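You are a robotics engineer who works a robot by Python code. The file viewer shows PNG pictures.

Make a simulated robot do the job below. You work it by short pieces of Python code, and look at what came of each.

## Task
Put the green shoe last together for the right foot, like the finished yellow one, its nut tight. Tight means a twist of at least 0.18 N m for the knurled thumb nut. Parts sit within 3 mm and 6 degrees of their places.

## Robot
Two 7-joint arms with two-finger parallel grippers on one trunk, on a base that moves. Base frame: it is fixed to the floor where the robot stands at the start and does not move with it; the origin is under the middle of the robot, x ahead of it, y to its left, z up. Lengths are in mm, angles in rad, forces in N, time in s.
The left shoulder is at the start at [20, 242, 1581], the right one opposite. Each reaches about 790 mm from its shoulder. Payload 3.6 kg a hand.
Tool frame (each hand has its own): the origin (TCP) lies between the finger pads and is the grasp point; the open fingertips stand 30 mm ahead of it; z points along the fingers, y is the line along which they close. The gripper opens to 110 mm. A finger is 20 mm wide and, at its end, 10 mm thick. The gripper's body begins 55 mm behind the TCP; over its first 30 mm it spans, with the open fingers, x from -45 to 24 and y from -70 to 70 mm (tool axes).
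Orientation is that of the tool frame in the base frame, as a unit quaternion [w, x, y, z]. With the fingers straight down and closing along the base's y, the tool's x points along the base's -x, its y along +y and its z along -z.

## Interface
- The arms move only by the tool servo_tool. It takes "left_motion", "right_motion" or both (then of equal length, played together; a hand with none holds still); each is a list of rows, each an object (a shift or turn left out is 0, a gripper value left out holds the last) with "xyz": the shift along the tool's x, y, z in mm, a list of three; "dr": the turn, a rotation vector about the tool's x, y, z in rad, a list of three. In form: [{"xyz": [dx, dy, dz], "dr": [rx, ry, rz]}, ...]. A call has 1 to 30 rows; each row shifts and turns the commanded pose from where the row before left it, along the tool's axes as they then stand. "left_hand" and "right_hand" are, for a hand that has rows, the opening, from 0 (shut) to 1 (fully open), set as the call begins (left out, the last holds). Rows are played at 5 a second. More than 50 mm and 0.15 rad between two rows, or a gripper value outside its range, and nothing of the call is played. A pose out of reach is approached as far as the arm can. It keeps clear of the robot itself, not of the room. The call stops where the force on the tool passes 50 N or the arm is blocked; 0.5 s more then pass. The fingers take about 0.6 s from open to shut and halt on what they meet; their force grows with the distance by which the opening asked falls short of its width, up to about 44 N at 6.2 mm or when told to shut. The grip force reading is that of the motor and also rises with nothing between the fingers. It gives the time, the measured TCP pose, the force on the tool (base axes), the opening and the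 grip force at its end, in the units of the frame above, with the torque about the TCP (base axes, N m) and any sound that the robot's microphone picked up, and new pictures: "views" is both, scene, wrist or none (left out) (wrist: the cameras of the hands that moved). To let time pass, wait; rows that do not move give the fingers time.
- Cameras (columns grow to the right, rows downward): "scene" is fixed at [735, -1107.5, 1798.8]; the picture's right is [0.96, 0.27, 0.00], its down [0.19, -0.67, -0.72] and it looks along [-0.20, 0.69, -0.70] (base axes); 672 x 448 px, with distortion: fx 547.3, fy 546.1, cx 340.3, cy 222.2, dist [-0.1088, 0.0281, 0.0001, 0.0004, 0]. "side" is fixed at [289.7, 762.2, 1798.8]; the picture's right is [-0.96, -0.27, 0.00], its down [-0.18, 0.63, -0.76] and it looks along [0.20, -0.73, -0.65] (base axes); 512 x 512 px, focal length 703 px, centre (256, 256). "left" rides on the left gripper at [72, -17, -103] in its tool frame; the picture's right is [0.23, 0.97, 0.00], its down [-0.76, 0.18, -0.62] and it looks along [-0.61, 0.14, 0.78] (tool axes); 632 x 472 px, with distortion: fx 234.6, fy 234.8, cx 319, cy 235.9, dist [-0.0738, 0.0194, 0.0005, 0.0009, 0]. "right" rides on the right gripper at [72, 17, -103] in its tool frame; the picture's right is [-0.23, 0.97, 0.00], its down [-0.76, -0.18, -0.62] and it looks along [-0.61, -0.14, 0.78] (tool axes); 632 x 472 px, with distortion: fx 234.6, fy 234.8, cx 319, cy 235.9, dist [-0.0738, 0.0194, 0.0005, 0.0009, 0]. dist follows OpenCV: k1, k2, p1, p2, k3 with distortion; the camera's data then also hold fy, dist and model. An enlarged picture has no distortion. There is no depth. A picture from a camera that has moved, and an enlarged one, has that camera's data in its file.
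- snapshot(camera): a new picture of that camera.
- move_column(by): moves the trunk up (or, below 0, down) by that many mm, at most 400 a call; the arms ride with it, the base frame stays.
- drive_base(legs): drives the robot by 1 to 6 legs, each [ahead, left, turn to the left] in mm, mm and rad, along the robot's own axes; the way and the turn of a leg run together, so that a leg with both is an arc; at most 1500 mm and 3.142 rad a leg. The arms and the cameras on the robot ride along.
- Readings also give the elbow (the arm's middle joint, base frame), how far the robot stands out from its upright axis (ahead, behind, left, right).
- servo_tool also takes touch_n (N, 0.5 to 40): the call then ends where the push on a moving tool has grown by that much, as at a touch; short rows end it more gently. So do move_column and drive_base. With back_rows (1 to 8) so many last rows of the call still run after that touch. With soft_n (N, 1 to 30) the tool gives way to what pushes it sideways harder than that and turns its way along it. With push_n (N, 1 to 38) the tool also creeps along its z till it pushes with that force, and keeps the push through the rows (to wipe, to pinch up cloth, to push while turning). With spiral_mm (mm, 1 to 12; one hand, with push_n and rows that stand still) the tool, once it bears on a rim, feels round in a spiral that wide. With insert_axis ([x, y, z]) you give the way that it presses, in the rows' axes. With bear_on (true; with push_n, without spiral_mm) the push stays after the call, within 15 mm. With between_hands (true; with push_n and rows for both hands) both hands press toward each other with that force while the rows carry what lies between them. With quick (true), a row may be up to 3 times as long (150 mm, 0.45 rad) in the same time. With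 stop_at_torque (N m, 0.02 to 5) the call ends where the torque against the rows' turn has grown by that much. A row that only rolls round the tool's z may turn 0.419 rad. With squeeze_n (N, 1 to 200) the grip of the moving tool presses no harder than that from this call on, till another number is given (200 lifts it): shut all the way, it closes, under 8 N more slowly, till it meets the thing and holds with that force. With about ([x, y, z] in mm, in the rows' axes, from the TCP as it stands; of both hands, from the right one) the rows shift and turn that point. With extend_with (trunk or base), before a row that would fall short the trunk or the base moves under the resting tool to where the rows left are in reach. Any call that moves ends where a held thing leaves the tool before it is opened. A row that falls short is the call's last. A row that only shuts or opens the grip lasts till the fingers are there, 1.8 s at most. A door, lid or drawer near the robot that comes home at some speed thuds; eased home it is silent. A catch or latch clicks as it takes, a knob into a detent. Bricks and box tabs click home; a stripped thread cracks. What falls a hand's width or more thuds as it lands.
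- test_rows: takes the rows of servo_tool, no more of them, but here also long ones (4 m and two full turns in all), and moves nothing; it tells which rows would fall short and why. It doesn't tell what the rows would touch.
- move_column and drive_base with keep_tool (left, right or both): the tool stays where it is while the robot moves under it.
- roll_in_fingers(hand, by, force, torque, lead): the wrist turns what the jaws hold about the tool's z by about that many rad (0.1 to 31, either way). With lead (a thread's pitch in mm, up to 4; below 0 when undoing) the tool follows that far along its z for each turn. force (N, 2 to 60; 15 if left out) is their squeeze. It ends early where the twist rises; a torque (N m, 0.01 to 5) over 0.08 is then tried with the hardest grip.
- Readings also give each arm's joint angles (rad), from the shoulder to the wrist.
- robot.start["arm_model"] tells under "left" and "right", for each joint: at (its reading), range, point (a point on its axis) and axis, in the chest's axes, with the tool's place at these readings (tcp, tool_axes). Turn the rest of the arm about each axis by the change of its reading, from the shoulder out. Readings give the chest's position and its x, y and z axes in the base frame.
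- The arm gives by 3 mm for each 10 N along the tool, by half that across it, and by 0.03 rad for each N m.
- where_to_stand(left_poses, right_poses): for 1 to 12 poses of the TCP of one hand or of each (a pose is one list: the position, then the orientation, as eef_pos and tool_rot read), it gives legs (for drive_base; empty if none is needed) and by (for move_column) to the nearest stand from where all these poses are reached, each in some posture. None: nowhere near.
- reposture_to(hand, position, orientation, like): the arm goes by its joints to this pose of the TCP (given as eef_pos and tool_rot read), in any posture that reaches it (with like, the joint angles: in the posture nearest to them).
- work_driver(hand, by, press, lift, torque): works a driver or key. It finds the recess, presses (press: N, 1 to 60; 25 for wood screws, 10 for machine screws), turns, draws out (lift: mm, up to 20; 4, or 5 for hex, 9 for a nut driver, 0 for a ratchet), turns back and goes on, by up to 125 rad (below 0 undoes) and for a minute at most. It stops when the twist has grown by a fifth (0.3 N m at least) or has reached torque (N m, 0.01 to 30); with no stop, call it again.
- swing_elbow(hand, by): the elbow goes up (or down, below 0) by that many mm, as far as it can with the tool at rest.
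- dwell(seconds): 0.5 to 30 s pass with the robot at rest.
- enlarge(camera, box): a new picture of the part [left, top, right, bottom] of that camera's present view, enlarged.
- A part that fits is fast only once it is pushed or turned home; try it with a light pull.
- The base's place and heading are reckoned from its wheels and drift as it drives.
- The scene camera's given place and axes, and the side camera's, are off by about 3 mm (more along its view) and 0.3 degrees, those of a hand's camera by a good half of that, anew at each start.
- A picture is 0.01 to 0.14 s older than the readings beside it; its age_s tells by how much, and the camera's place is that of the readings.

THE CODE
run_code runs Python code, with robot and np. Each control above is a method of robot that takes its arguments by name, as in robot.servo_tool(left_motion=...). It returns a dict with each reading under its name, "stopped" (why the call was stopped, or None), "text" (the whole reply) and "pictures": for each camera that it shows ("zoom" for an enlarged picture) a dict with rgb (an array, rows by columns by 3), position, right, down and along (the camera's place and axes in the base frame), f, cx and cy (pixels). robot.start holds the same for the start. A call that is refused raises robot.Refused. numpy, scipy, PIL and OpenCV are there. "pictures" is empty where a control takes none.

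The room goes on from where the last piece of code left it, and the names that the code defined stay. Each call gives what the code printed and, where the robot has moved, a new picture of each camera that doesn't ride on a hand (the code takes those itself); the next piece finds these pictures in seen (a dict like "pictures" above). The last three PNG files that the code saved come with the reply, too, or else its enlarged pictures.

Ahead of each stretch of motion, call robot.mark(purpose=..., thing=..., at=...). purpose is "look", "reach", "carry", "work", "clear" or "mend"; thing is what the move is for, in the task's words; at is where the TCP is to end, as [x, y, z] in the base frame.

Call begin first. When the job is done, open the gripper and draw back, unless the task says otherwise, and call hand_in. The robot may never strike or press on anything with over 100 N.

Request:
begin()

```text
The code runs in /workdir/runs/start0.
time_s: 0.0
left_eef_pos: [284.7, 1.9, 1073.4]
left_tool_rot: [0.001, 0.0, 1.0, 0.001]
left_wrist_force: [-0.6, -0.6, -0.4]
left_ft_torque: [-0.02, 0.01, -0.01]
left_opening: 110.0
left_grip_force: 0.0
left_joint angles: [0.105, -0.072, -0.75, 1.504, 0.677, -1.995, 1.414]
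left_elbow: [76.1, 199.6, 1274.0]
right_eef_pos: [419.6, -384.8, 1132.9]
right_tool_rot: [-0.001, 0.0, 1.0, 0.0]
right_wrist_force: [0.4, -0.5, 0.3]
right_ft_torque: [0.0, 0.02, -0.01]
right_opening: 109.8
right_grip_force: 0.1
right_joint angles: [0.7, 0.918, -1.1, 1.4, 1.539, -1.471, 0.86]
right_elbow: [166.0, -474.7, 1430.4]
trunk travel left (down, up): [-694.0, 69.0]
robot x, y, heading: [4.0, 2.0, 0.004]
stands out: [480.0, 270.0, 303.0, 545.0]
chest position: [-0.1, -0.2, 1581.5]
chest axes: [[1.0, 0.0, -0.0016], [0.0, 1.0, 0.0002], [0.0016, -0.0002, 1.0]]
at 0 s; pictures: scene, side
```

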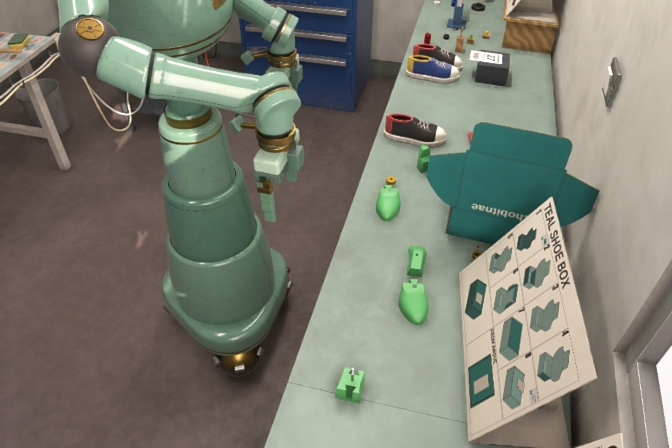

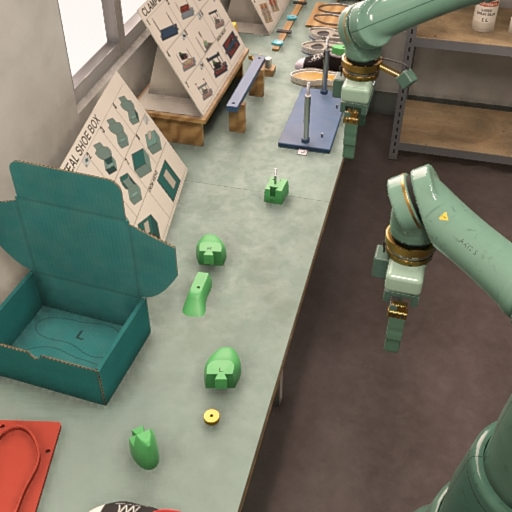

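```python
print(robot.start.keys())
for k,v in robot.start.items():
    if k not in('pictures','text'): print(k,v)
for c,p in robot.start['pictures'].items():
    print(c,{k:v for k,v in p.items() if k!='rgb'})
from PIL import Image
def Z(cam,box,name):
    r=robot.enlarge(camera=cam,box=box)
    p=r['pictures']['zoom']
    Image.fromarray(p['rgb']).save(name+'.png')
    return p
a=Z('side',[150,150,320,330],'a')
b=Z('side',[110,330,270,490],'b')
c=Z('scene',[320,130,500,420],'c')
print({k:v for k,v in a.items() if k!='rgb'},a['rgb'].shape)
```

```text
dict_keys(['stopped', 'text', 'time_s', 'left_eef_pos', 'left_tool_rot', 'left_wrist_force', 'left_ft_torque', 'left_opening', 'left_grip_force', 'left_joint angles', 'left_elbow', 'right_eef_pos', 'right_tool_rot', 'right_wrist_force', 'right_ft_torque', 'right_opening', 'right_grip_force', 'right_joint angles', 'right_elbow', 'trunk travel left (down, up)', 'robot x, y, heading', 'stands out', 'chest position', 'chest axes', 'pictures', 'arm_model'])
stopped None
time_s 0.0
left_eef_pos [284.7, 1.9, 1073.4]
left_tool_rot [0.001, 0.0, 1.0, 0.001]
left_wrist_force [-0.6, -0.6, -0.4]
left_ft_torque [-0.02, 0.01, -0.01]
left_opening 110.0
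left_grip_force 0.0
left_joint angles [0.105, -0.072, -0.75, 1.504, 0.677, -1.995, 1.414]
left_elbow [76.1, 199.6, 1274.0]
right_eef_pos [419.6, -384.8, 1132.9]
right_tool_rot [-0.001, 0.0, 1.0, 0.0]
right_wrist_force [0.4, -0.5, 0.3]
right_ft_torque [0.0, 0.02, -0.01]
right_opening 109.8
right_grip_force 0.1
right_joint angles [0.7, 0.918, -1.1, 1.4, 1.539, -1.471, 0.86]
right_elbow [166.0, -474.7, 1430.4]
trunk travel left (down, up) [-694.0, 69.0]
robot x, y, heading [4.0, 2.0, 0.004]
stands out [480.0, 270.0, 303.0, 545.0]
chest position [-0.1, -0.2, 1581.5]
chest axes [[1.0, 0.0, -0.0016], [0.0, 1.0, 0.0002], [0.0016, -0.0002, 1.0]]
arm_model {'left': {'at': [0.10437, -0.07208, -0.75032, 1.505, 0.67701, -1.99509, 1.41319], 'range': [[-1.15192, 2.96706], [-0.40143, 2.56563], [-2.56563, 2.56563], [0.03491, 2.51327], [-2.86234, 2.86234], [-2.86234, 2.86234], [-3.00197, 3.00197]], 'point': [[19.5, 174.0, 0.2], [19.5, 242.0, 0.2], [29.3, 235.3, -92.6], [73.1, 199.7, -305.6], [141.8, 135.9, -329.2], [284.3, 2.1, -317.5], [284.4, 2.1, -372.5]], 'axis': [[0.0, -1.0, 0.0002], [0.9945, 0.0, 0.1045], [-0.1043, 0.0722, 0.9919], [-0.6836, -0.7296, -0.0188], [-0.7277, 0.6833, -0.0599], [-0.856, -0.1358, 0.4988], [-0.0016, 0.0003, 1.0]], 'slides': [False, False, False, False, False, False, False], 'tcp': [284.7, 2.0, -507.5], 'tool_axes': [[-1.0, -0.0001, -0.0016], [-0.0001, 1.0, -0.0003], [0.0016, -0.0003, -1.0]]}, 'right': {'at': [0.69988, 0.91735, -1.09956, 1.40063, 1.53903, -1.47114, 0.86062], 'range': [[-1.15192, 2.96706], [-0.40143, 2.56563], [-2.56563, 2.56563], [0.03491, 2.51327], [-2.86234, 2.86234], [-2.86234, 2.86234], [-3.00197, 3.00197]], 'point': [[19.5, -173.4, 0.3], [19.5, -241.4, 0.3], [56.2, -315.7, -43.2], [165.2, -473.4, -151.9], [251.5, -462.1, -193.9], [419.5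, -383.9, -257.3], [419.6, -383.9, -312.3]], 'axis': [[0.0, -1.0, 0.0002], [-0.7647, -0.0001, -0.6443], [0.3917, -0.7941, -0.4648], [0.4491, -0.2758, 0.8498], [0.8578, 0.3993, -0.3237], [0.6578, -0.5646, -0.4985], [0.0017, -0.001, -1.0]], 'slides': [False, False, False, False, False, False, False], 'tcp': [419.8, -384.0, -447.3], 'tool_axes': [[-1.0, -0.0006, -0.0017], [-0.0006, 1.0, -0.001], [0.0017, -0.001, -1.0]]}}
scene {'position': array([  735. , -1107.5,  1798.8]), 'right': array([0.9617, 0.2741, 0.    ]), 'down': array([ 0.1914, -0.6717, -0.7157]), 'along': array([-0.1962,  0.6883, -0.6984]), 'f': 547.3, 'cx': 340.3, 'cy': 222.2, 'fy': 546.1, 'dist': array([-1.088e-01,  2.810e-02,  1.000e-04,  4.000e-04,  0.000e+00]), 'model': 'radial', 'age_s': 0.042}
right {'position': array([ 347.9, -366.5, 1235.9]), 'right': array([ 2.261e-01,  9.741e-01, -7.000e-04]), 'down': array([ 0.7629, -0.1767,  0.6219]), 'along': array([ 0.6057, -0.1412, -0.7831]), 'f': 234.6, 'cx': 319.0, 'cy': 235.9, 'fy': 234.8, 'dist': array([-0.0738,  0.0194,  0.0005,  0.0009,  0.    ]), 'model': 'radial', 'age_s': 0.054}
left {'position': array([ 213. ,  -13.7, 1176.4]), 'right': array([-2.285e-01,  9.735e-01,  6.000e-04]), 'down': array([0.7617, 0.1784, 0.6229]), 'along': array([ 0.6063,  0.1427, -0.7823]), 'f': 234.6, 'cx': 319.0, 'cy': 235.9, 'fy': 234.8, 'dist': array([-0.0738,  0.0194,  0.0005,  0.0009,  0.    ]), 'model': 'radial', 'age_s': 0.027}
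side {'position': array([ 289.7,  762.2, 1798.8]), 'right': array([-0.9632, -0.2689,  0.    ]), 'down': array([-0.1753,  0.6279, -0.7583]), 'along': array([ 0.2039, -0.7304, -0.6519]), 'f': 703.4, 'cx': 256.0, 'cy': 256.0, 'age_s': 0.04}
{'position': array([ 289.7,  762.2, 1798.8]), 'right': array([-0.9632, -0.2689,  0.    ]), 'down': array([-0.1753,  0.6279, -0.7583]), 'along': array([ 0.2039, -0.7304, -0.6519]), 'f': 2000.7, 'cx': 315.7, 'cy': 301.5, 'age_s': 0.04} (512, 512, 3)
at 0 s; pictures: a.png, b.png, c.png
```

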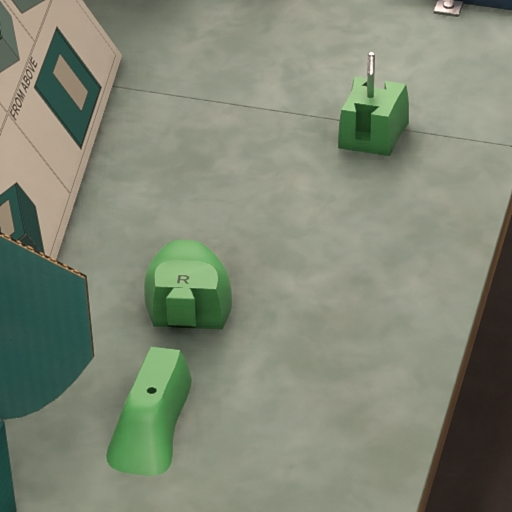

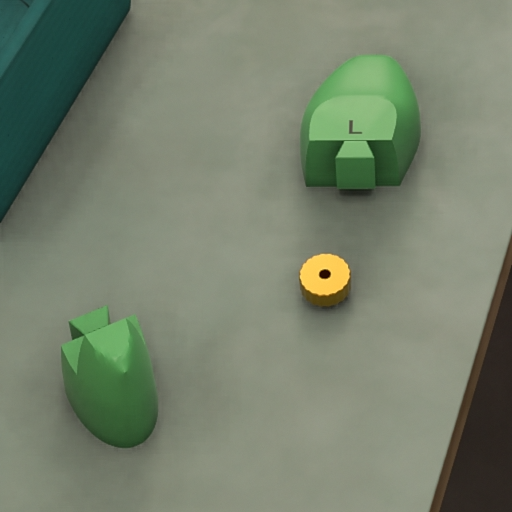

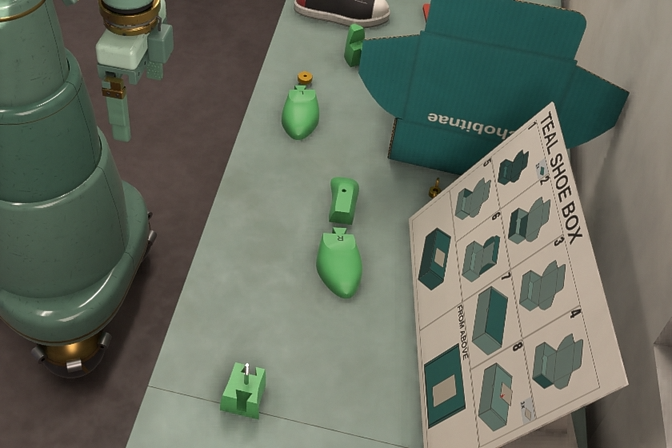

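```python
for c in ('left','right'):
    p=robot.start['pictures'][c]
    Image.fromarray(p['rgb']).resize((1264,944),Image.LANCZOS).save(c+'.png')
a=Z('scene',[440,215,530,290],'a')
```

```text
at 0 s; pictures: left.png, right.png, a.png
```

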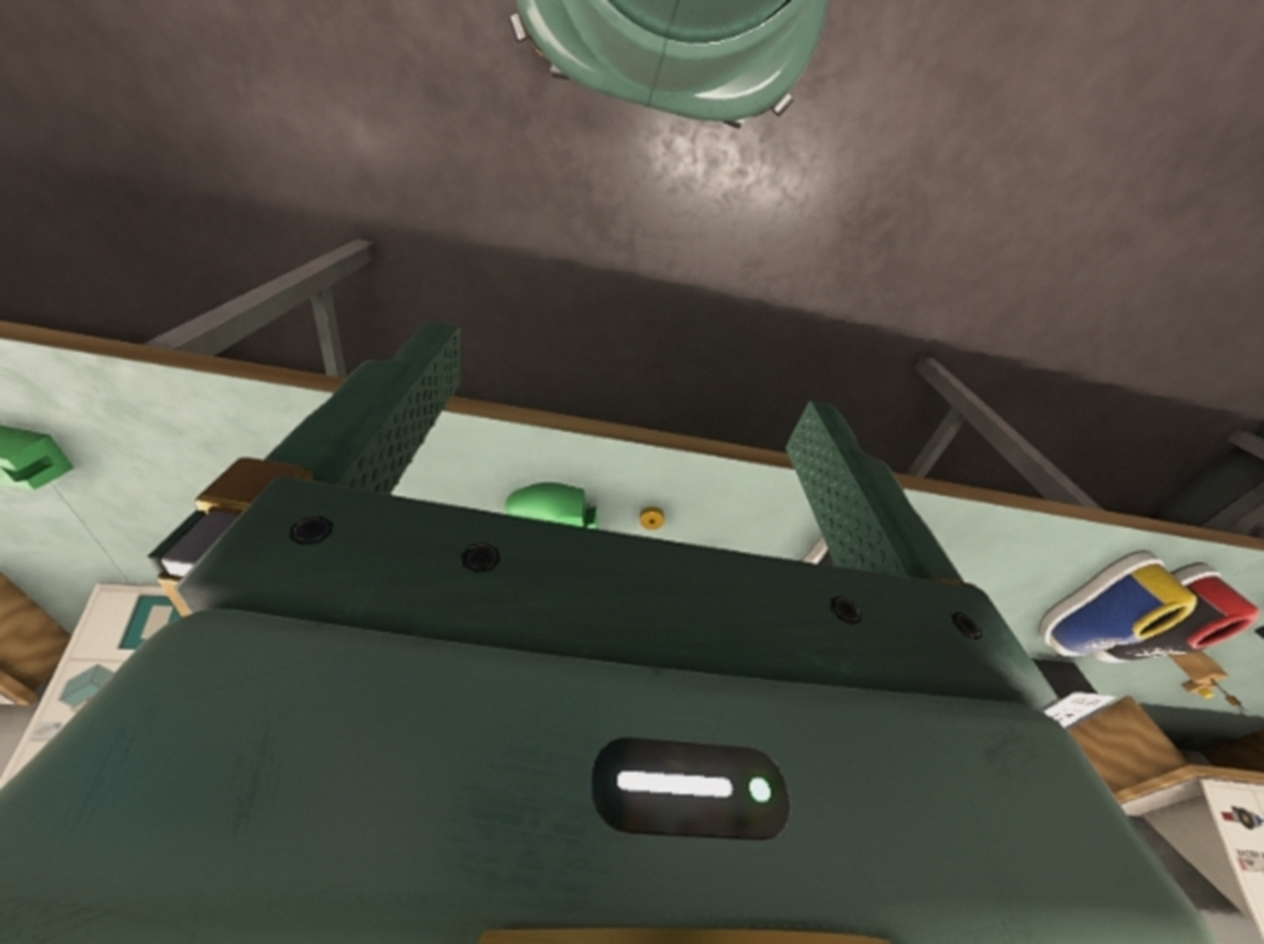

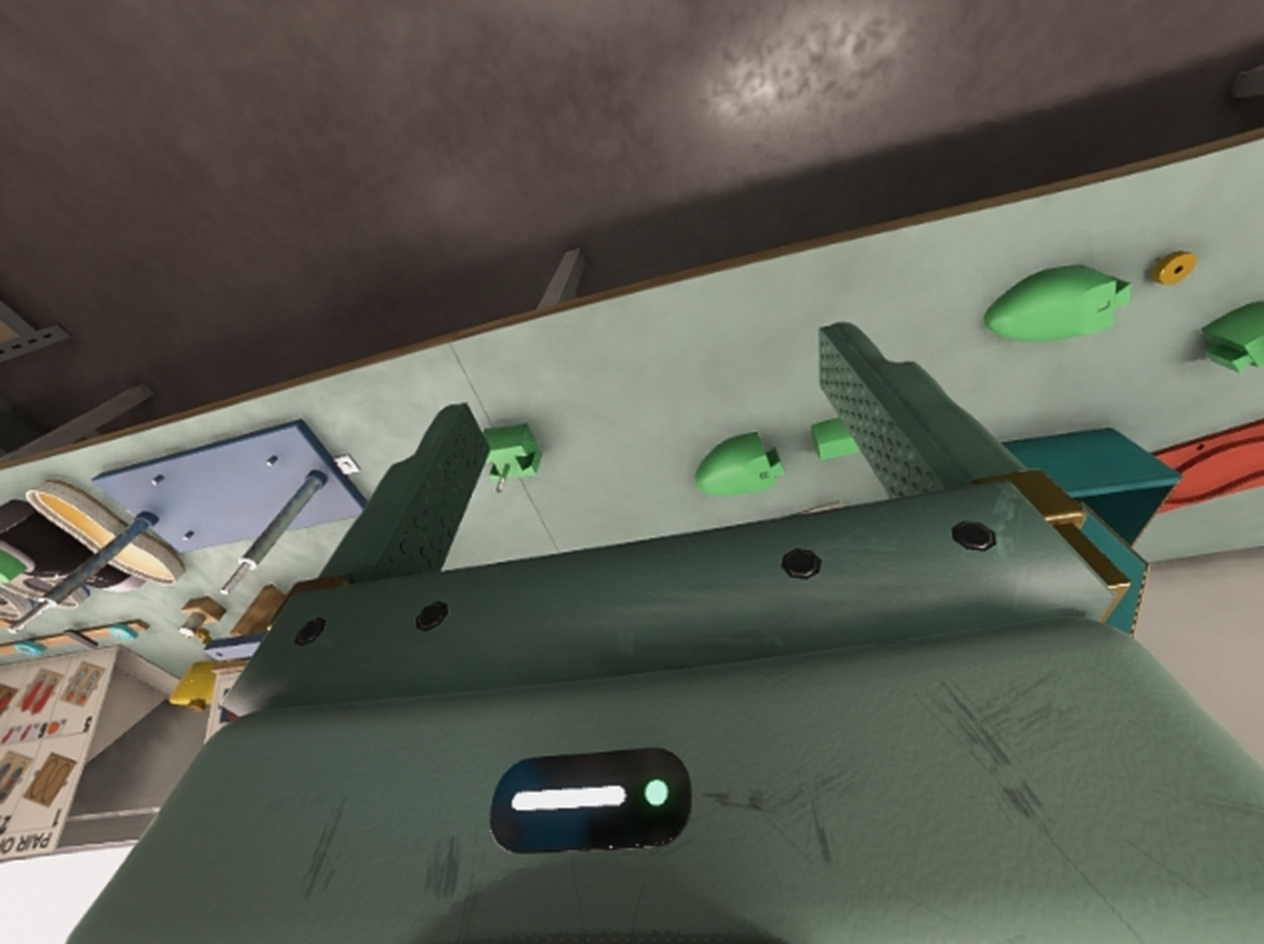

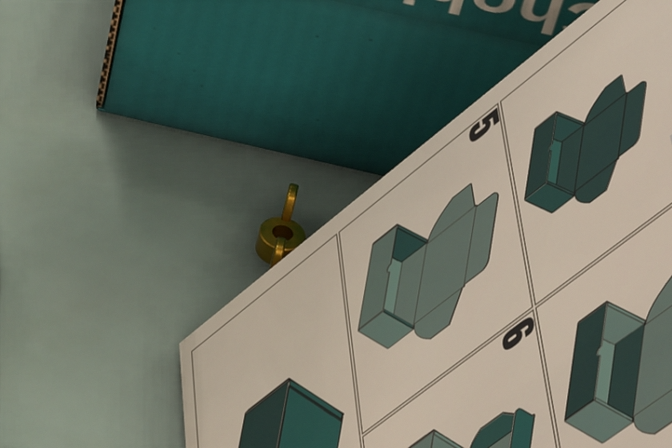

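```python
a=Z('side',[200,0,370,110],'a')
b=Z('right',[50,290,150,380],'b')
c=Z('scene',[390,0,570,120],'c')
```

```text
at 0 s; pictures: a.png, b.png, c.png
```

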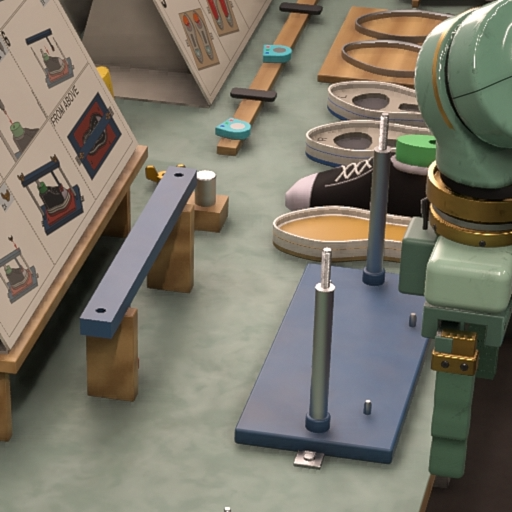

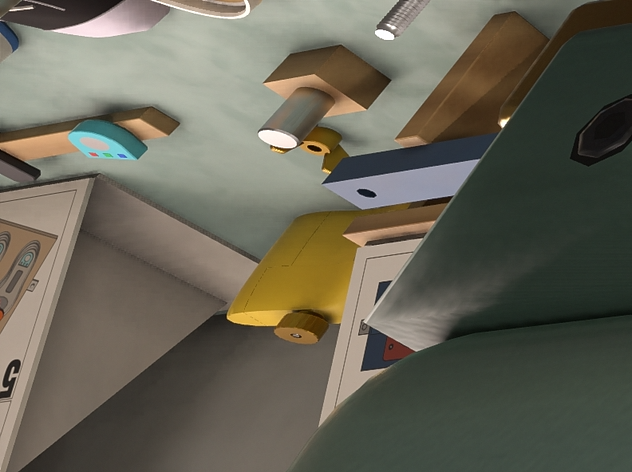

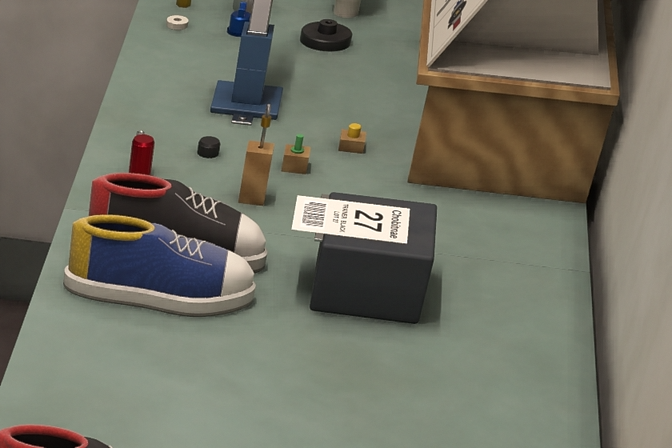

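```python
b=Z('right',[75,322,120,362],'a')
b=Z('side',[255,160,299,210],'b')
c=Z('scene',[325,358,377,410],'c')
```

```text
at 0 s; pictures: a.png, b.png, c.png
```

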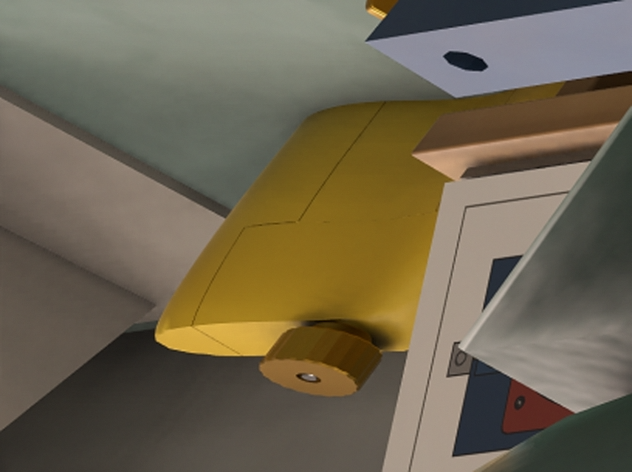

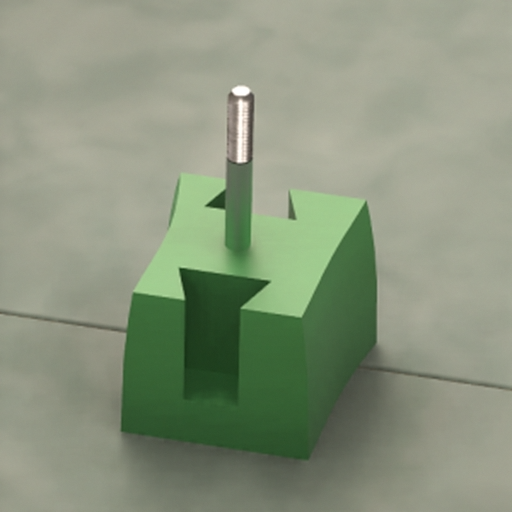

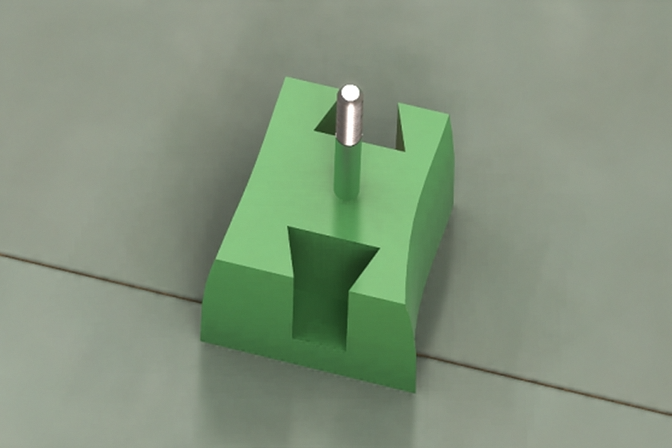

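```python
P={}
P['mid_side']=b;P['mid_scene']=c
P['toe_side']=Z('side',[187,226,235,274],'a')
P['toe_scene']=Z('scene',[385,272,443,330],'b')
P['toe_right']=Z('right',[342,208,398,254],'c')
```

```text
at 0 s; pictures: a.png, b.png, c.png
```

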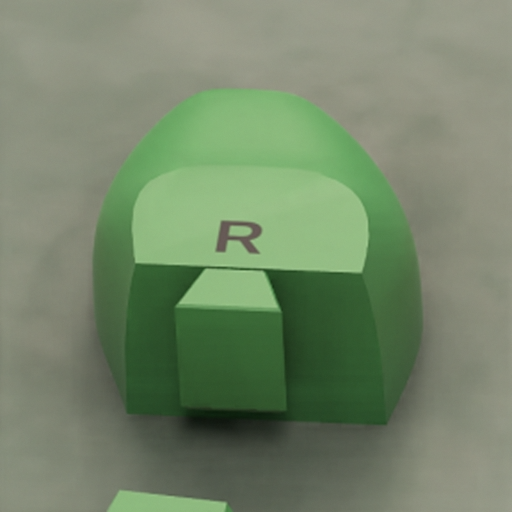

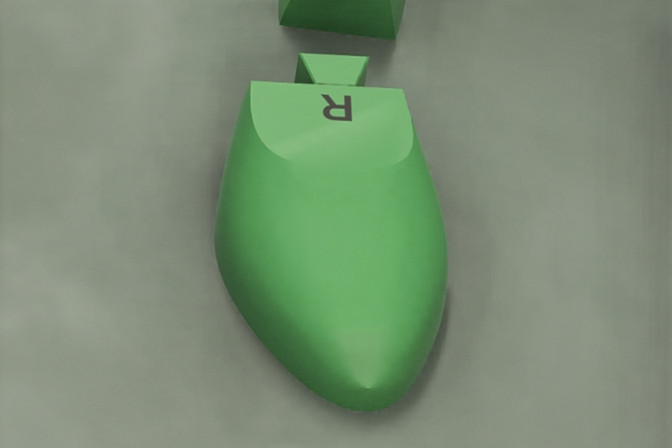

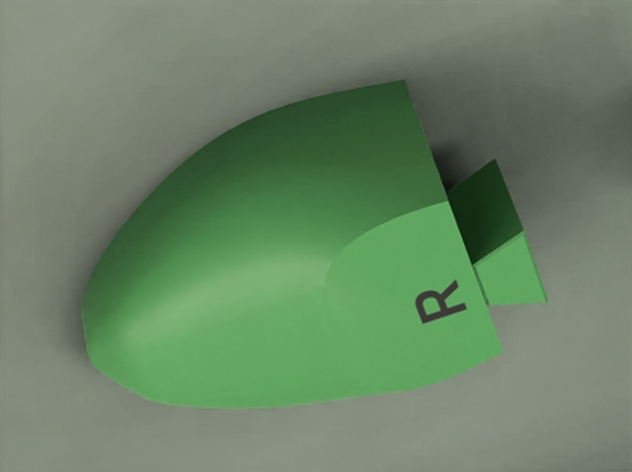

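```python
P['cap_side']=Z('side',[172,268,224,320],'a')
P['cap_scene']=Z('scene',[392,240,442,284],'b')
P['mid_right']=Z('right',[232,205,282,252],'c')
```

```text
at 0 s; pictures: a.png, b.png, c.png
```

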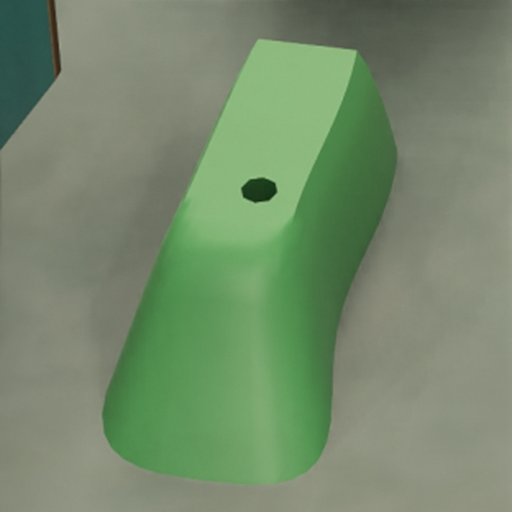

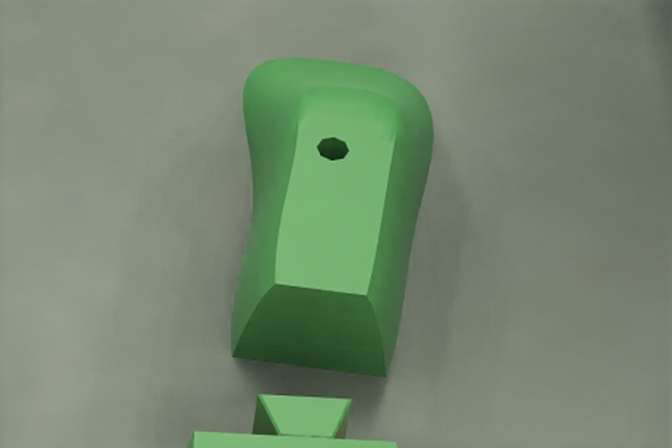

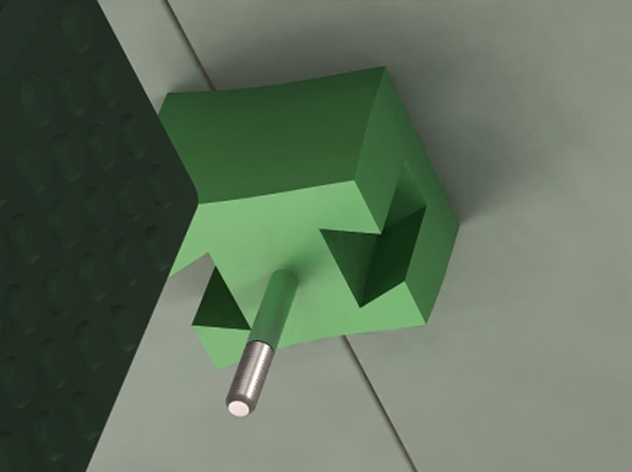

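```python
P['heel_side']=Z('side',[118,420,172,474],'a')
P['heel_scene']=Z('scene',[402,138,446,178],'b')
P['heel_right']=Z('right',[570,120,632,195],'c')
```

```text
at 0 s; pictures: a.png, b.png, c.png
```

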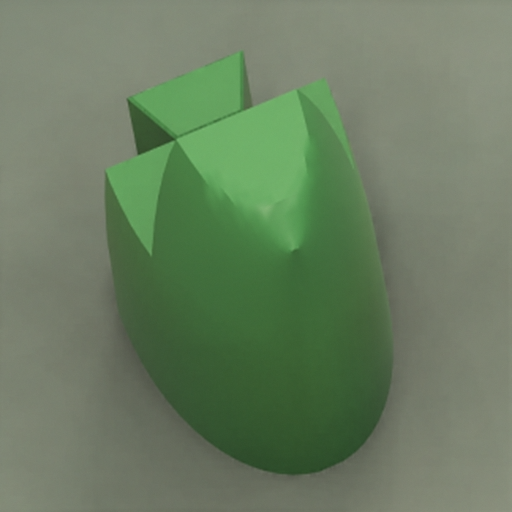

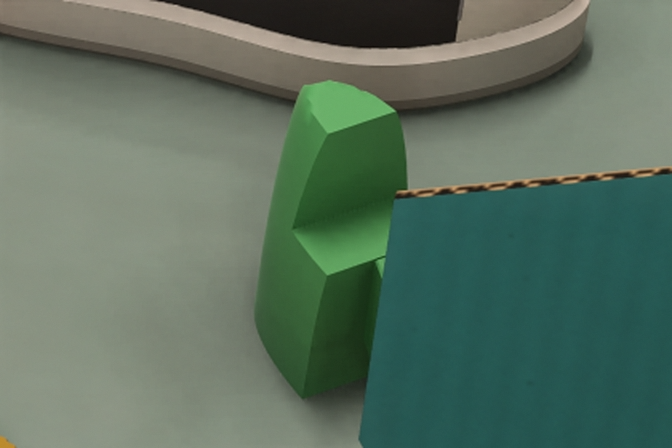

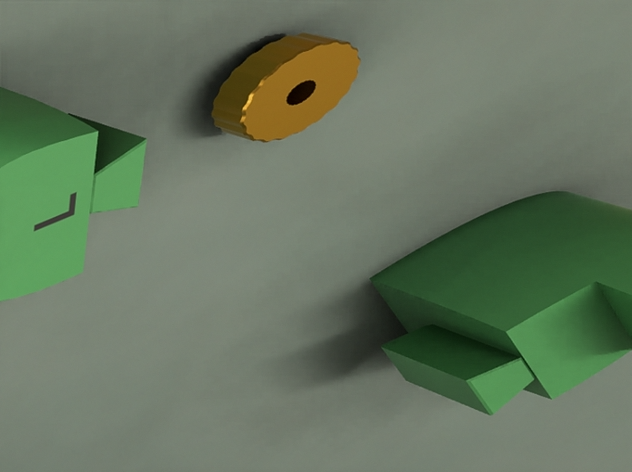

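```python
np.set_printoptions(precision=2,suppress=True,linewidth=150)
P['nut_side']=Z('side',[195,400,229,434],'a')
P['nut_scene']=Z('scene',[376,168,408,194],'b')
P['nut_left']=Z('left',[285,235,345,280],'c')
def ray(p,uv):
    d=p['along']+p['right']*(uv[0]-p['cx'])/p['f']+p['down']*(uv[1]-p['cy'])/p.get('fy',p['f'])
    return np.array(p['position'],float),d/np.linalg.norm(d)
def tri(*obs):
    A=np.zeros((3,3));b=np.zeros(3);R=[]
    for n,uv in obs:
        o,d=ray(P[n] if isinstance(n,str) else n,uv);M=np.eye(3)-np.outer(d,d);A+=M;b+=M@o;R.append((o,M))
    x=np.linalg.solve(A,b)
    return x,np.array([np.linalg.norm(M@(x-o)) for o,M in R])
def onz(n,uv,z):
    o,d=ray(P[n] if isinstance(n,str) else n,uv);return o+d*(z-o[2])/d[2]
def proj(p,X):
    if isinstance(p,str):p=P[p]
    v=np.asarray(X,float)-p['position'];w=v@p['along']
    return np.stack([p['cx']+p['f']*(v@p['right'])/w,p['cy']+p.get('fy',p['f'])*(v@p['down'])/w],-1)
OBS={
'stud_top':[('mid_side',(241,91)),('mid_scene',(350,92)),('mid_right',(239,408))],
'mid_top_+y-x':[('mid_side',(302,317)),('mid_scene',(286,77)),('mid_right',(355,180))],
'mid_top_+y+x':[('mid_side',(135,292)),('mid_scene',(448,114)),('mid_right',(425,324))],
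'mid_top_-y-x':[('mid_side',(366,201)),('mid_scene',(217,260))],
'mid_top_-y+x':[('mid_side',(181,174)),('mid_scene',(405,303)),('mid_right',(218,370))],
'mid_bot_+y-x':[('mid_side',(309,459)),('mid_right',(385,67))],
'mid_bot_+y+x':[('mid_side',(122,431)),('mid_right',(460,223))],
'mid_bot_-y-x':[('mid_side',(377,341)),('mid_scene',(201,340)),('mid_right',(168,93))],
'slot+_in-x':[('mid_side',(271,281)),('mid_scene',(314,130)),('mid_right',(319,229))],
'slot+_in+x':[('mid_side',(179,267)),('mid_scene',(405,152)),('mid_right',(360,307))],
'slot+_out-x':[('mid_side',(241,308)),('mid_right',(381,234))],
'slot+_out+x':[('mid_side',(185,299)),('mid_scene',(398,102)),('mid_right',(405,281))],
'slot-_out-x':[('mid_side',(289,190)),('mid_scene',(293,277)),('mid_right',(170,276))][:2],
'slot-_in+x':[('mid_side',(205,206)),('mid_scene',(380,248)),('mid_right',(251,329))],
'slot-_in-x':[('mid_scene',(288,226)),('mid_right',(209,252))],
'slot-_out+x':[('mid_scene',(350,291)),('mid_right',(192,325))],
'toe_top-x':[('toe_side',(362,272)),('toe_scene',(251,81)),('toe_right',(447,201))],
'toe_top+x':[('toe_side',(136,263)),('toe_scene',(403,89)),('toe_right',(502,351))],
'toe_bot-x':[('toe_side',(386,423)),('toe_right',(405,80))],
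'toe_dt-x':[('toe_side',(281,310)),('toe_scene',(300,53)),('toe_right',(524,231))],
'toe_dt+x':[('toe_side',(176,307)),('toe_scene',(369,57)),('toe_right',(548,302))],
'toe_dtb-x':[('toe_side',(286,410)),('toe_right',(496,159))],
'cap_hole':[('cap_side',(259,190)),('cap_scene',(333,149))],
'cap_top-x':[('cap_side',(357,50)),('cap_scene',(276,283))],
'cap_top+x':[('cap_side',(259,39)),('cap_scene',(367,295))],
'heel_top-x':[('heel_side',(297,90)),('heel_scene',(329,134))],
'heel_top+x':[('heel_side',(177,139)),('heel_scene',(396,111))],
'heel_sh-x':[('heel_side',(325,80)),('heel_scene',(328,276)),('heel_right',(507,331))],
'heel_sh+x':[('heel_side',(106,171)),('heel_right',(552,399))],
'heel_bot-x':[('heel_scene',(304,398)),('heel_right',(370,279))],
'heel_in-x':[('heel_scene',(293,230)),('heel_right',(598,282))],
'heel_dt-x':[('heel_side',(242,51)),('heel_right',(468,380))],
'heel_dt+x':[('heel_side',(127,99)),('heel_right',(491,415))],
}
for k,o in OBS.items(): print(k,*tri(*o))
```

```text
stud_top [ 613.43 -576.47  881.21] [3.17 5.48 3.74]
mid_top_+y-x [ 592.07 -552.21  838.92] [3.15 5.65 4.05]
mid_top_+y+x [ 631.32 -551.34  839.24] [3.1  5.63 3.82]
mid_top_-y-x [ 588.62 -604.88  839.06] [3.63 3.63]
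mid_top_-y+x [ 633.56 -600.85  839.  ] [2.96 5.42 3.67]
mid_bot_+y-x [ 589.95 -547.31  803.82] [1.27 1.27]
mid_bot_+y+x [ 634.46 -546.65  803.15] [1.56 1.56]
mid_bot_-y-x [ 585.32 -602.21  798.99] [3.12 5.4  3.94]
slot+_in-x [ 602.23 -564.11  839.08] [3.22 5.63 3.81]
slot+_in+x [ 624.06 -563.67  839.04] [3.25 5.6  3.85]
slot+_out-x [ 606.91 -547.19  843.11] [1.38 1.38]
slot+_out+x [ 619.33 -551.48  839.25] [3.32 5.74 3.91]
slot-_out-x [ 606.75 -604.17  839.22] [3.89 3.89]
slot-_in+x [ 624.58 -589.18  839.04] [3.19 5.4  3.72]
slot-_in-x [ 601.48 -588.96  837.04] [4.36 4.36]
slot-_out+x [ 619.34 -600.81  837.11] [4.24 4.24]
toe_top-x [ 660.45 -305.51  839.64] [4.07 6.82 3.96]
toe_top+x [ 704.21 -296.13  839.47] [4.21 6.62 3.65]
toe_bot-x [ 658.69 -302.9   803.05] [1.48 1.48]
toe_dt-x [ 672.28 -290.46  839.3 ] [4.15 6.8  3.98]
toe_dt+x [ 692.5  -286.14  839.14] [4.14 6.91 3.94]
toe_dtb-x [ 674.14 -287.21  816.21] [1.4 1.4]
cap_hole [ 674.5  -203.84  825.77] [5.5 5.5]
cap_top-x [ 668.99 -249.51  826.14] [5.19 5.19]
cap_top+x [ 689.89 -247.21  826.07] [5.18 5.18]
heel_top-x [624.84 165.71 864.05] [6.46 6.46]
heel_top+x [639.99 180.25 864.21] [6.71 6.71]
heel_sh-x [631.58 145.71 838.82] [5.38 8.35 4.02]
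heel_sh+x [663.65 176.21 841.1 ] [1.09 1.09]
heel_bot-x [624.72 131.13 808.94] [4.69 4.69]
heel_in-x [614.45 147.43 849.03] [4.49 4.49]
heel_dt-x [650.75 147.38 841.03] [1.23 1.23]
heel_dt+x [666.05 161.63 840.74] [1.19 1.19]
at 0 s; pictures: a.png, b.png, c.png
```

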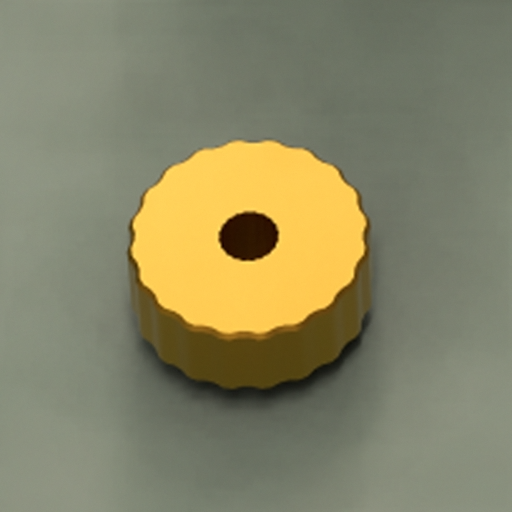

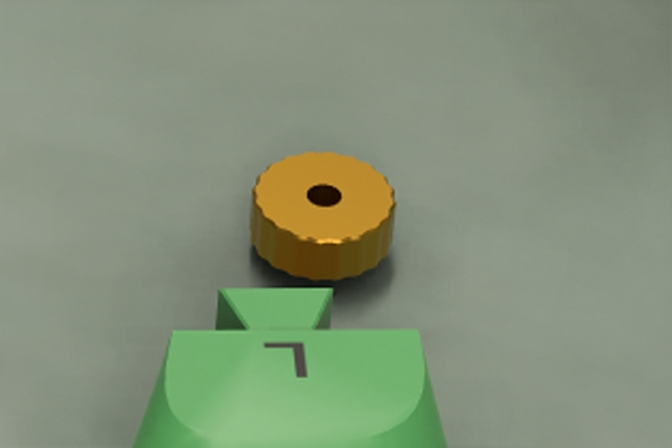

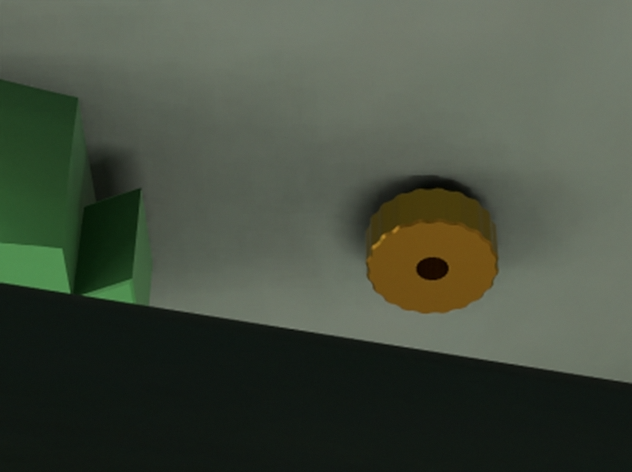

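```python
from scipy.spatial.transform import Rotation as Rot
from scipy.optimize import least_squares
OBS['nut']=[('nut_side',(249,236)),('nut_scene',(324,195.5)),('nut_left',(432,268.5)),('heel_right',(301,92))]
OBS['L_top-x']=[('nut_scene',(173,330)),('nut_left',(64,248)),('heel_right',(98,131))]
OBS['L_dt-x']=[('nut_scene',(219,289)),('nut_left',(132,280)),('heel_right',(147,138))]
OBS['L_dt+x']=[('nut_scene',(333,288)),('heel_right',(137,208))]
OBS['L_top+x']=[('nut_scene',(419,329)),('heel_right',(83,272))]
CAMS=['scene','side','left','right']
COR={c:np.zeros(6) for c in CAMS}
def camof(n): return n.split('_')[-1]
def cor(n,C=None):
    C=C or COR
    p=P[n];c=C[camof(n)]
    R=np.stack([p['right'],p['down'],p['along']],1)
    u,_,vt=np.linalg.svd(R);R=u@vt
    R2=R@Rot.from_rotvec(c[3:]).as_matrix()
    return dict(position=p['position']+R@c[:3],right=R2[:,0],down=R2[:,1],along=R2[:,2],f=p['f'],fy=p.get('fy',p['f']),cx=p['cx'],cy=p['cy'])
def T(*obs): return tri(*[(cor(n),uv) for n,uv in obs])
def BA(OBS,extra=None):
    keys=list(OBS)
    x0=np.concatenate([np.concatenate([COR[c] for c in CAMS])]+[T(*OBS[k])[0] for k in keys])
    sig=np.concatenate([[3,3,6]+[.0052]*3]*2+[[1.7,1.7,3]+[.003]*3]*2)
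    names={n for k in keys for n,_ in OBS[k]}
    def res(x):
        C={c:x[6*i:6*i+6] for i,c in enumerate(CAMS)}
        cc={n:cor(n,C) for n in names}
        r=[x[:24]/sig];X={}
        for i,k in enumerate(keys):
            X[k]=x[24+3*i:27+3*i]
            for n,uv in OBS[k]:
                p=cc[n];dist=np.linalg.norm(X[k]-p['position'])
                r.append((proj(p,X[k])-uv)/p['f']*dist/0.35)
        if extra: r.append(np.atleast_1d(extra(X,C)))
        return np.concatenate(r)
    s=least_squares(res,x0,loss='soft_l1',f_scale=2,x_scale=np.concatenate([sig,np.ones(3*len(keys))]))
    for i,c in enumerate(CAMS): COR[c]=s.x[6*i:6*i+6];print(c,COR[c][:3],np.degrees(COR[c][3:]))
    return {k:s.x[24+3*i:27+3*i] for i,k in enumerate(keys)}
lev=['mid_top_+y-x','mid_top_+y+x','toe_top-x','toe_top+x','heel_sh-x','L_top-x']
def ex(X,C):
    z=np.array([X[k][2] for k in lev]);return (z-z.mean())/0.5
X=BA(OBS,ex)
for k,o in OBS.items(): print(k,*T(*o))
```

```text
scene [ 0.25 -0.9   0.68] [ 0.22  0.41 -0.  ]
side [-0.16  0.71  0.13] [-0.09  0.01 -0.08]
left [-0.04 -0.18 -0.74] [-0.    0.01  0.02]
right [-0.23  0.2   0.75] [-0.01  0.04 -0.02]
stud_top [ 614.97 -572.45  881.69] [0.14 0.1  0.04]
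mid_top_+y-x [ 593.73 -548.12  839.56] [0.12 0.07 0.13]
mid_top_+y+x [ 633.   -547.41  839.7 ] [0.16 0.04 0.14]
mid_top_-y-x [ 590.81 -597.9   839.12] [0.1 0.1]
mid_top_-y+x [ 635.09 -596.76  839.49] [0.21 0.04 0.23]
mid_bot_+y-x [ 591.03 -548.11  800.02] [0.13 0.13]
mid_bot_+y+x [ 635.52 -547.16  799.65] [0.08 0.08]
mid_bot_-y-x [ 586.88 -597.85  799.8 ] [0.13 0.11 0.07]
slot+_in-x [ 603.85 -560.02  839.69] [0.11 0.08 0.07]
slot+_in+x [ 625.7  -559.67  839.54] [0.06 0.01 0.06]
slot+_out-x [ 607.97 -547.81  839.67] [0.07 0.07]
slot+_out+x [ 621.   -547.49  839.76] [0.1  0.07 0.06]
slot-_out-x [ 608.94 -597.27  839.25] [0.13 0.13]
slot-_in+x [ 626.14 -585.09  839.56] [0.05 0.08 0.12]
slot-_in-x [ 604.39 -585.37  839.48] [0.02 0.02]
slot-_out+x [ 622.22 -597.25  839.42] [0.05 0.05]
toe_top-x [ 663.05 -301.87  839.62] [0.03 0.07 0.04]
toe_top+x [ 706.92 -292.55  839.38] [0.06 0.17 0.18]
toe_bot-x [ 659.39 -302.33  800.24] [0.11 0.11]
toe_dt-x [ 674.95 -286.82  839.25] [0.15 0.13 0.2 ]
toe_dt+x [ 695.22 -282.52  839.06] [0.05 0.11 0.15]
toe_dtb-x [ 674.82 -286.57  813.52] [0.01 0.01]
cap_hole [ 677.45 -197.15  827.65] [0.11 0.11]
cap_top-x [ 671.85 -242.77  827.81] [0.02 0.02]
cap_top+x [ 692.77 -240.57  827.7 ] [0.09 0.09]
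heel_top-x [628.44 171.9  867.87] [0.11 0.11]
heel_top+x [643.62 186.32 868.04] [0.04 0.04]
heel_sh-x [634.95 150.61 839.4 ] [0.09 0.1  0.11]
heel_sh+x [663.67 177.74 839.4 ] [0.06 0.06]
heel_bot-x [633.35 148.76 800.04] [0.08 0.08]
heel_in-x [623.15 166.6  840.  ] [0.12 0.12]
heel_dt-x [650.8  148.89 839.28] [0.08 0.08]
heel_dt+x [666.09 163.15 839.01] [0.03 0.03]
nut [556.97  82.96 813.85] [0.12 0.15 0.13 0.06]
L_top-x [542.98   6.42 839.78] [0.11 0.08 0.16]
L_dt-x [548.43  20.5  839.54] [0.06 0.13 0.1 ]
L_dt+x [568.66  25.59 840.25] [0.01 0.01]
L_top+x [586.07  18.96 839.85] [0.05 0.05]
at 0 s; pictures: none, as the robot has not moved
```

```python
P['env_side']=Z('side',[0,60,360,420],'a')
P['env_scene']=Z('scene',[260,100,672,448],'b')
P['env_right']=Z('right',[20,170,260,330],'c')
```

```text
at 0 s; pictures: a.png, b.png, c.png
```

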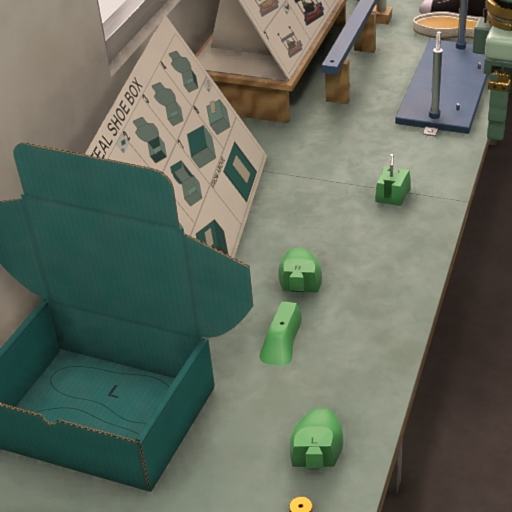

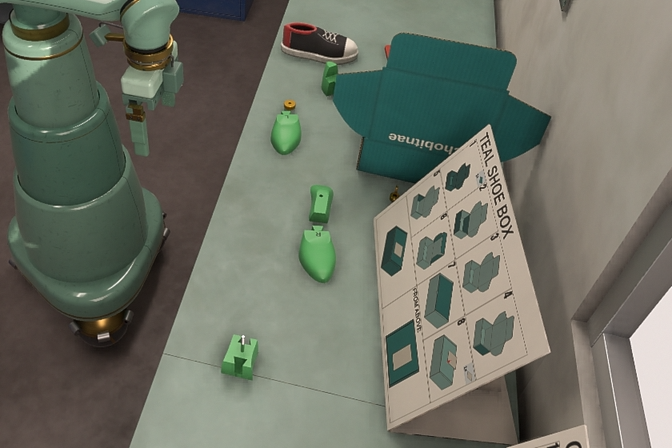

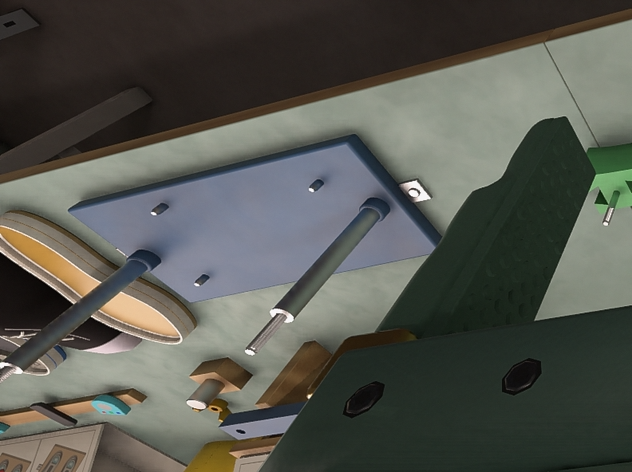

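```python
P['g_side']=Z('side',[310,170,500,360],'a')
P['g_scene']=Z('scene',[190,90,380,235],'b')
P['g2_side']=Z('side',[270,10,430,170],'c')
```

```text
at 0 s; pictures: a.png, b.png, c.png
```

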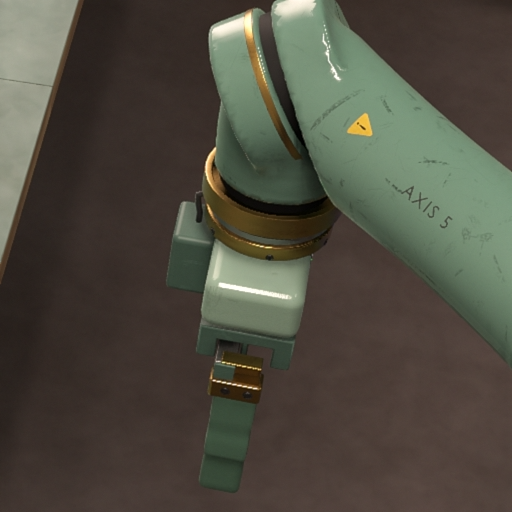

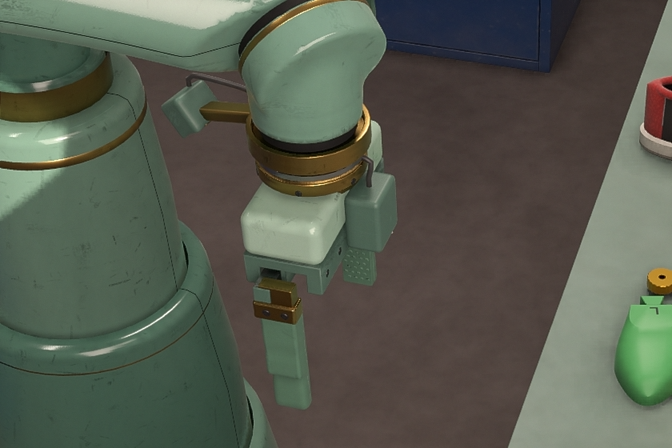

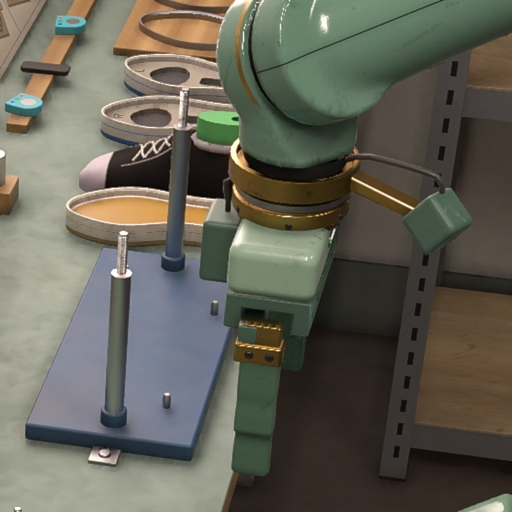

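```python
import cv2
def OZ(n,uv,z): return onz(cor(n),uv,z)
print('post top',T(('env_side',(439,33)),('env_right',(250,352))))
print('plate corner',T(('env_side',(469,126)),('env_right',(347,141))), OZ('env_side',(396,123),800),OZ('env_side',(430,133),800))
print('lid flap',T(('env_side',(249,265)),('env_scene',(337,75))))
print('lid top',T(('env_side',(168,168)),('env_scene',(397,34))))
print('lid flap low',T(('env_side',(252,300)),('env_scene',(333,97))))
print('box corners',OZ('env_side',(150,490),800),OZ('env_side',(213,388),800),OZ('env_scene',(358,170),800))
print('poster',OZ('env_scene',(375,218),800),OZ('env_scene',(387,432),800),T(('env_side',(167,17)),('env_scene',(550,351))))
print('edge',OZ('env_scene',(163,354),800),OZ('env_scene',(250,80),800))
print('shoe',OZ('env_scene',(283,55),800),OZ('env_scene',(345,63),800))
def undist(p,uv):
    K=np.array([[p['f'],0,p['cx']],[0,p['fy'],p['cy']],[0,0,1]])
    return cv2.undistortPoints(np.array([[uv]],float),K,p['dist'],P=K)[0,0]
P['s_left']=robot.start['pictures']['left'];P['s_right']=robot.start['pictures']['right']
print('legs',OZ('s_left',undist(P['s_left'],(182,125)),0),OZ('s_left',undist(P['s_left'],(463,183)),0),OZ('s_right',undist(P['s_right'],(287,127)),0))
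print('leg upright',OZ('s_left',undist(P['s_left'],(160,146)),30),OZ('s_left',undist(P['s_left'],(478,205)),30))
print(T(('s_left',undist(P['s_left'],(182,125))),('s_right',undist(P['s_right'],(287,129)))))
print('yellow nut',OZ('s_right',undist(P['s_right'],(97.5,354)),882))
def Ry(yaw,tilt=0):
    # tool x at heading yaw(deg), fingers down; tilt>0: fingers point toward tool +x heading (camera on top)
    a=np.radians(yaw);x=np.array([np.cos(a),np.sin(a),0]);z=np.array([0,0,-1.]);R=np.stack([x,np.cross(z,x),z],1)
    return R@Rot.from_rotvec([0,np.radians(tilt),0]).as_matrix()
def Q(R): q=Rot.from_matrix(R).as_quat();return [float(q[3]),*map(float,q[:3])]
def pose(p,R): return [*map(float,p),*Q(R)]
L=[pose([640,175,845],Ry(313.4)),pose([640,175,930],Ry(313.4)),pose([614,-535,845],Ry(271)),pose([678,-205,835],Ry(276)),pose([615,-565,875],Ry(91)),pose([557,83,832],Ry(180)),pose([615,-572,900],Ry(180))]
Rr=[pose([693,-335,835],Ry(102,30)),pose([615,-640,835],Ry(91,45))]
w=robot.where_to_stand(left_poses=L,right_poses=Rr);print(w['text'])
```

```text
post top (array([ 594.91, -815.92,  983.16]), array([0.28, 0.28]))
plate corner (array([ 524.12, -791.57,  818.75]), array([1.69, 1.69])) [ 663.24 -796.58  800.  ] [ 594.6  -780.25  800.  ]
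lid flap (array([ 665.54,  -77.08, 1034.76]), array([0.21, 0.21]))
lid top (array([ 757.99,  -86.94, 1149.68]), array([0.55, 0.55]))
lid flap low (array([664.66, -75.52, 980.29]), array([0.86, 0.86]))
box corners [746.45 101.11 800.  ] [736.65 -78.33 800.  ] [737.94 -76.75 800.  ]
poster [ 787.93 -200.63  800.  ] [ 854.69 -622.29  800.  ] (array([1002.22, -596.4 , 1063.23]), array([2.27, 2.27]))
edge [ 485.83 -591.82  800.  ] [442.76 160.46 800.  ]
shoe [498.2 284.5 800. ] [655.62 293.97 800.  ]
legs [ 612.54 -594.2     0.  ] [574.86 896.2    0.  ] [ 594.48 -588.      0.  ]
leg upright [ 727.13 -700.21   30.  ] [ 666.37 1044.28   30.  ]
(array([ 603.04, -586.27,   18.37]), array([3.41, 3.41]))
yellow nut [  969.19 -1327.99   882.  ]
legs: [[300.0, -450.0, 0.0]]
by: -400.0
at 0 s; pictures: scene, side
```

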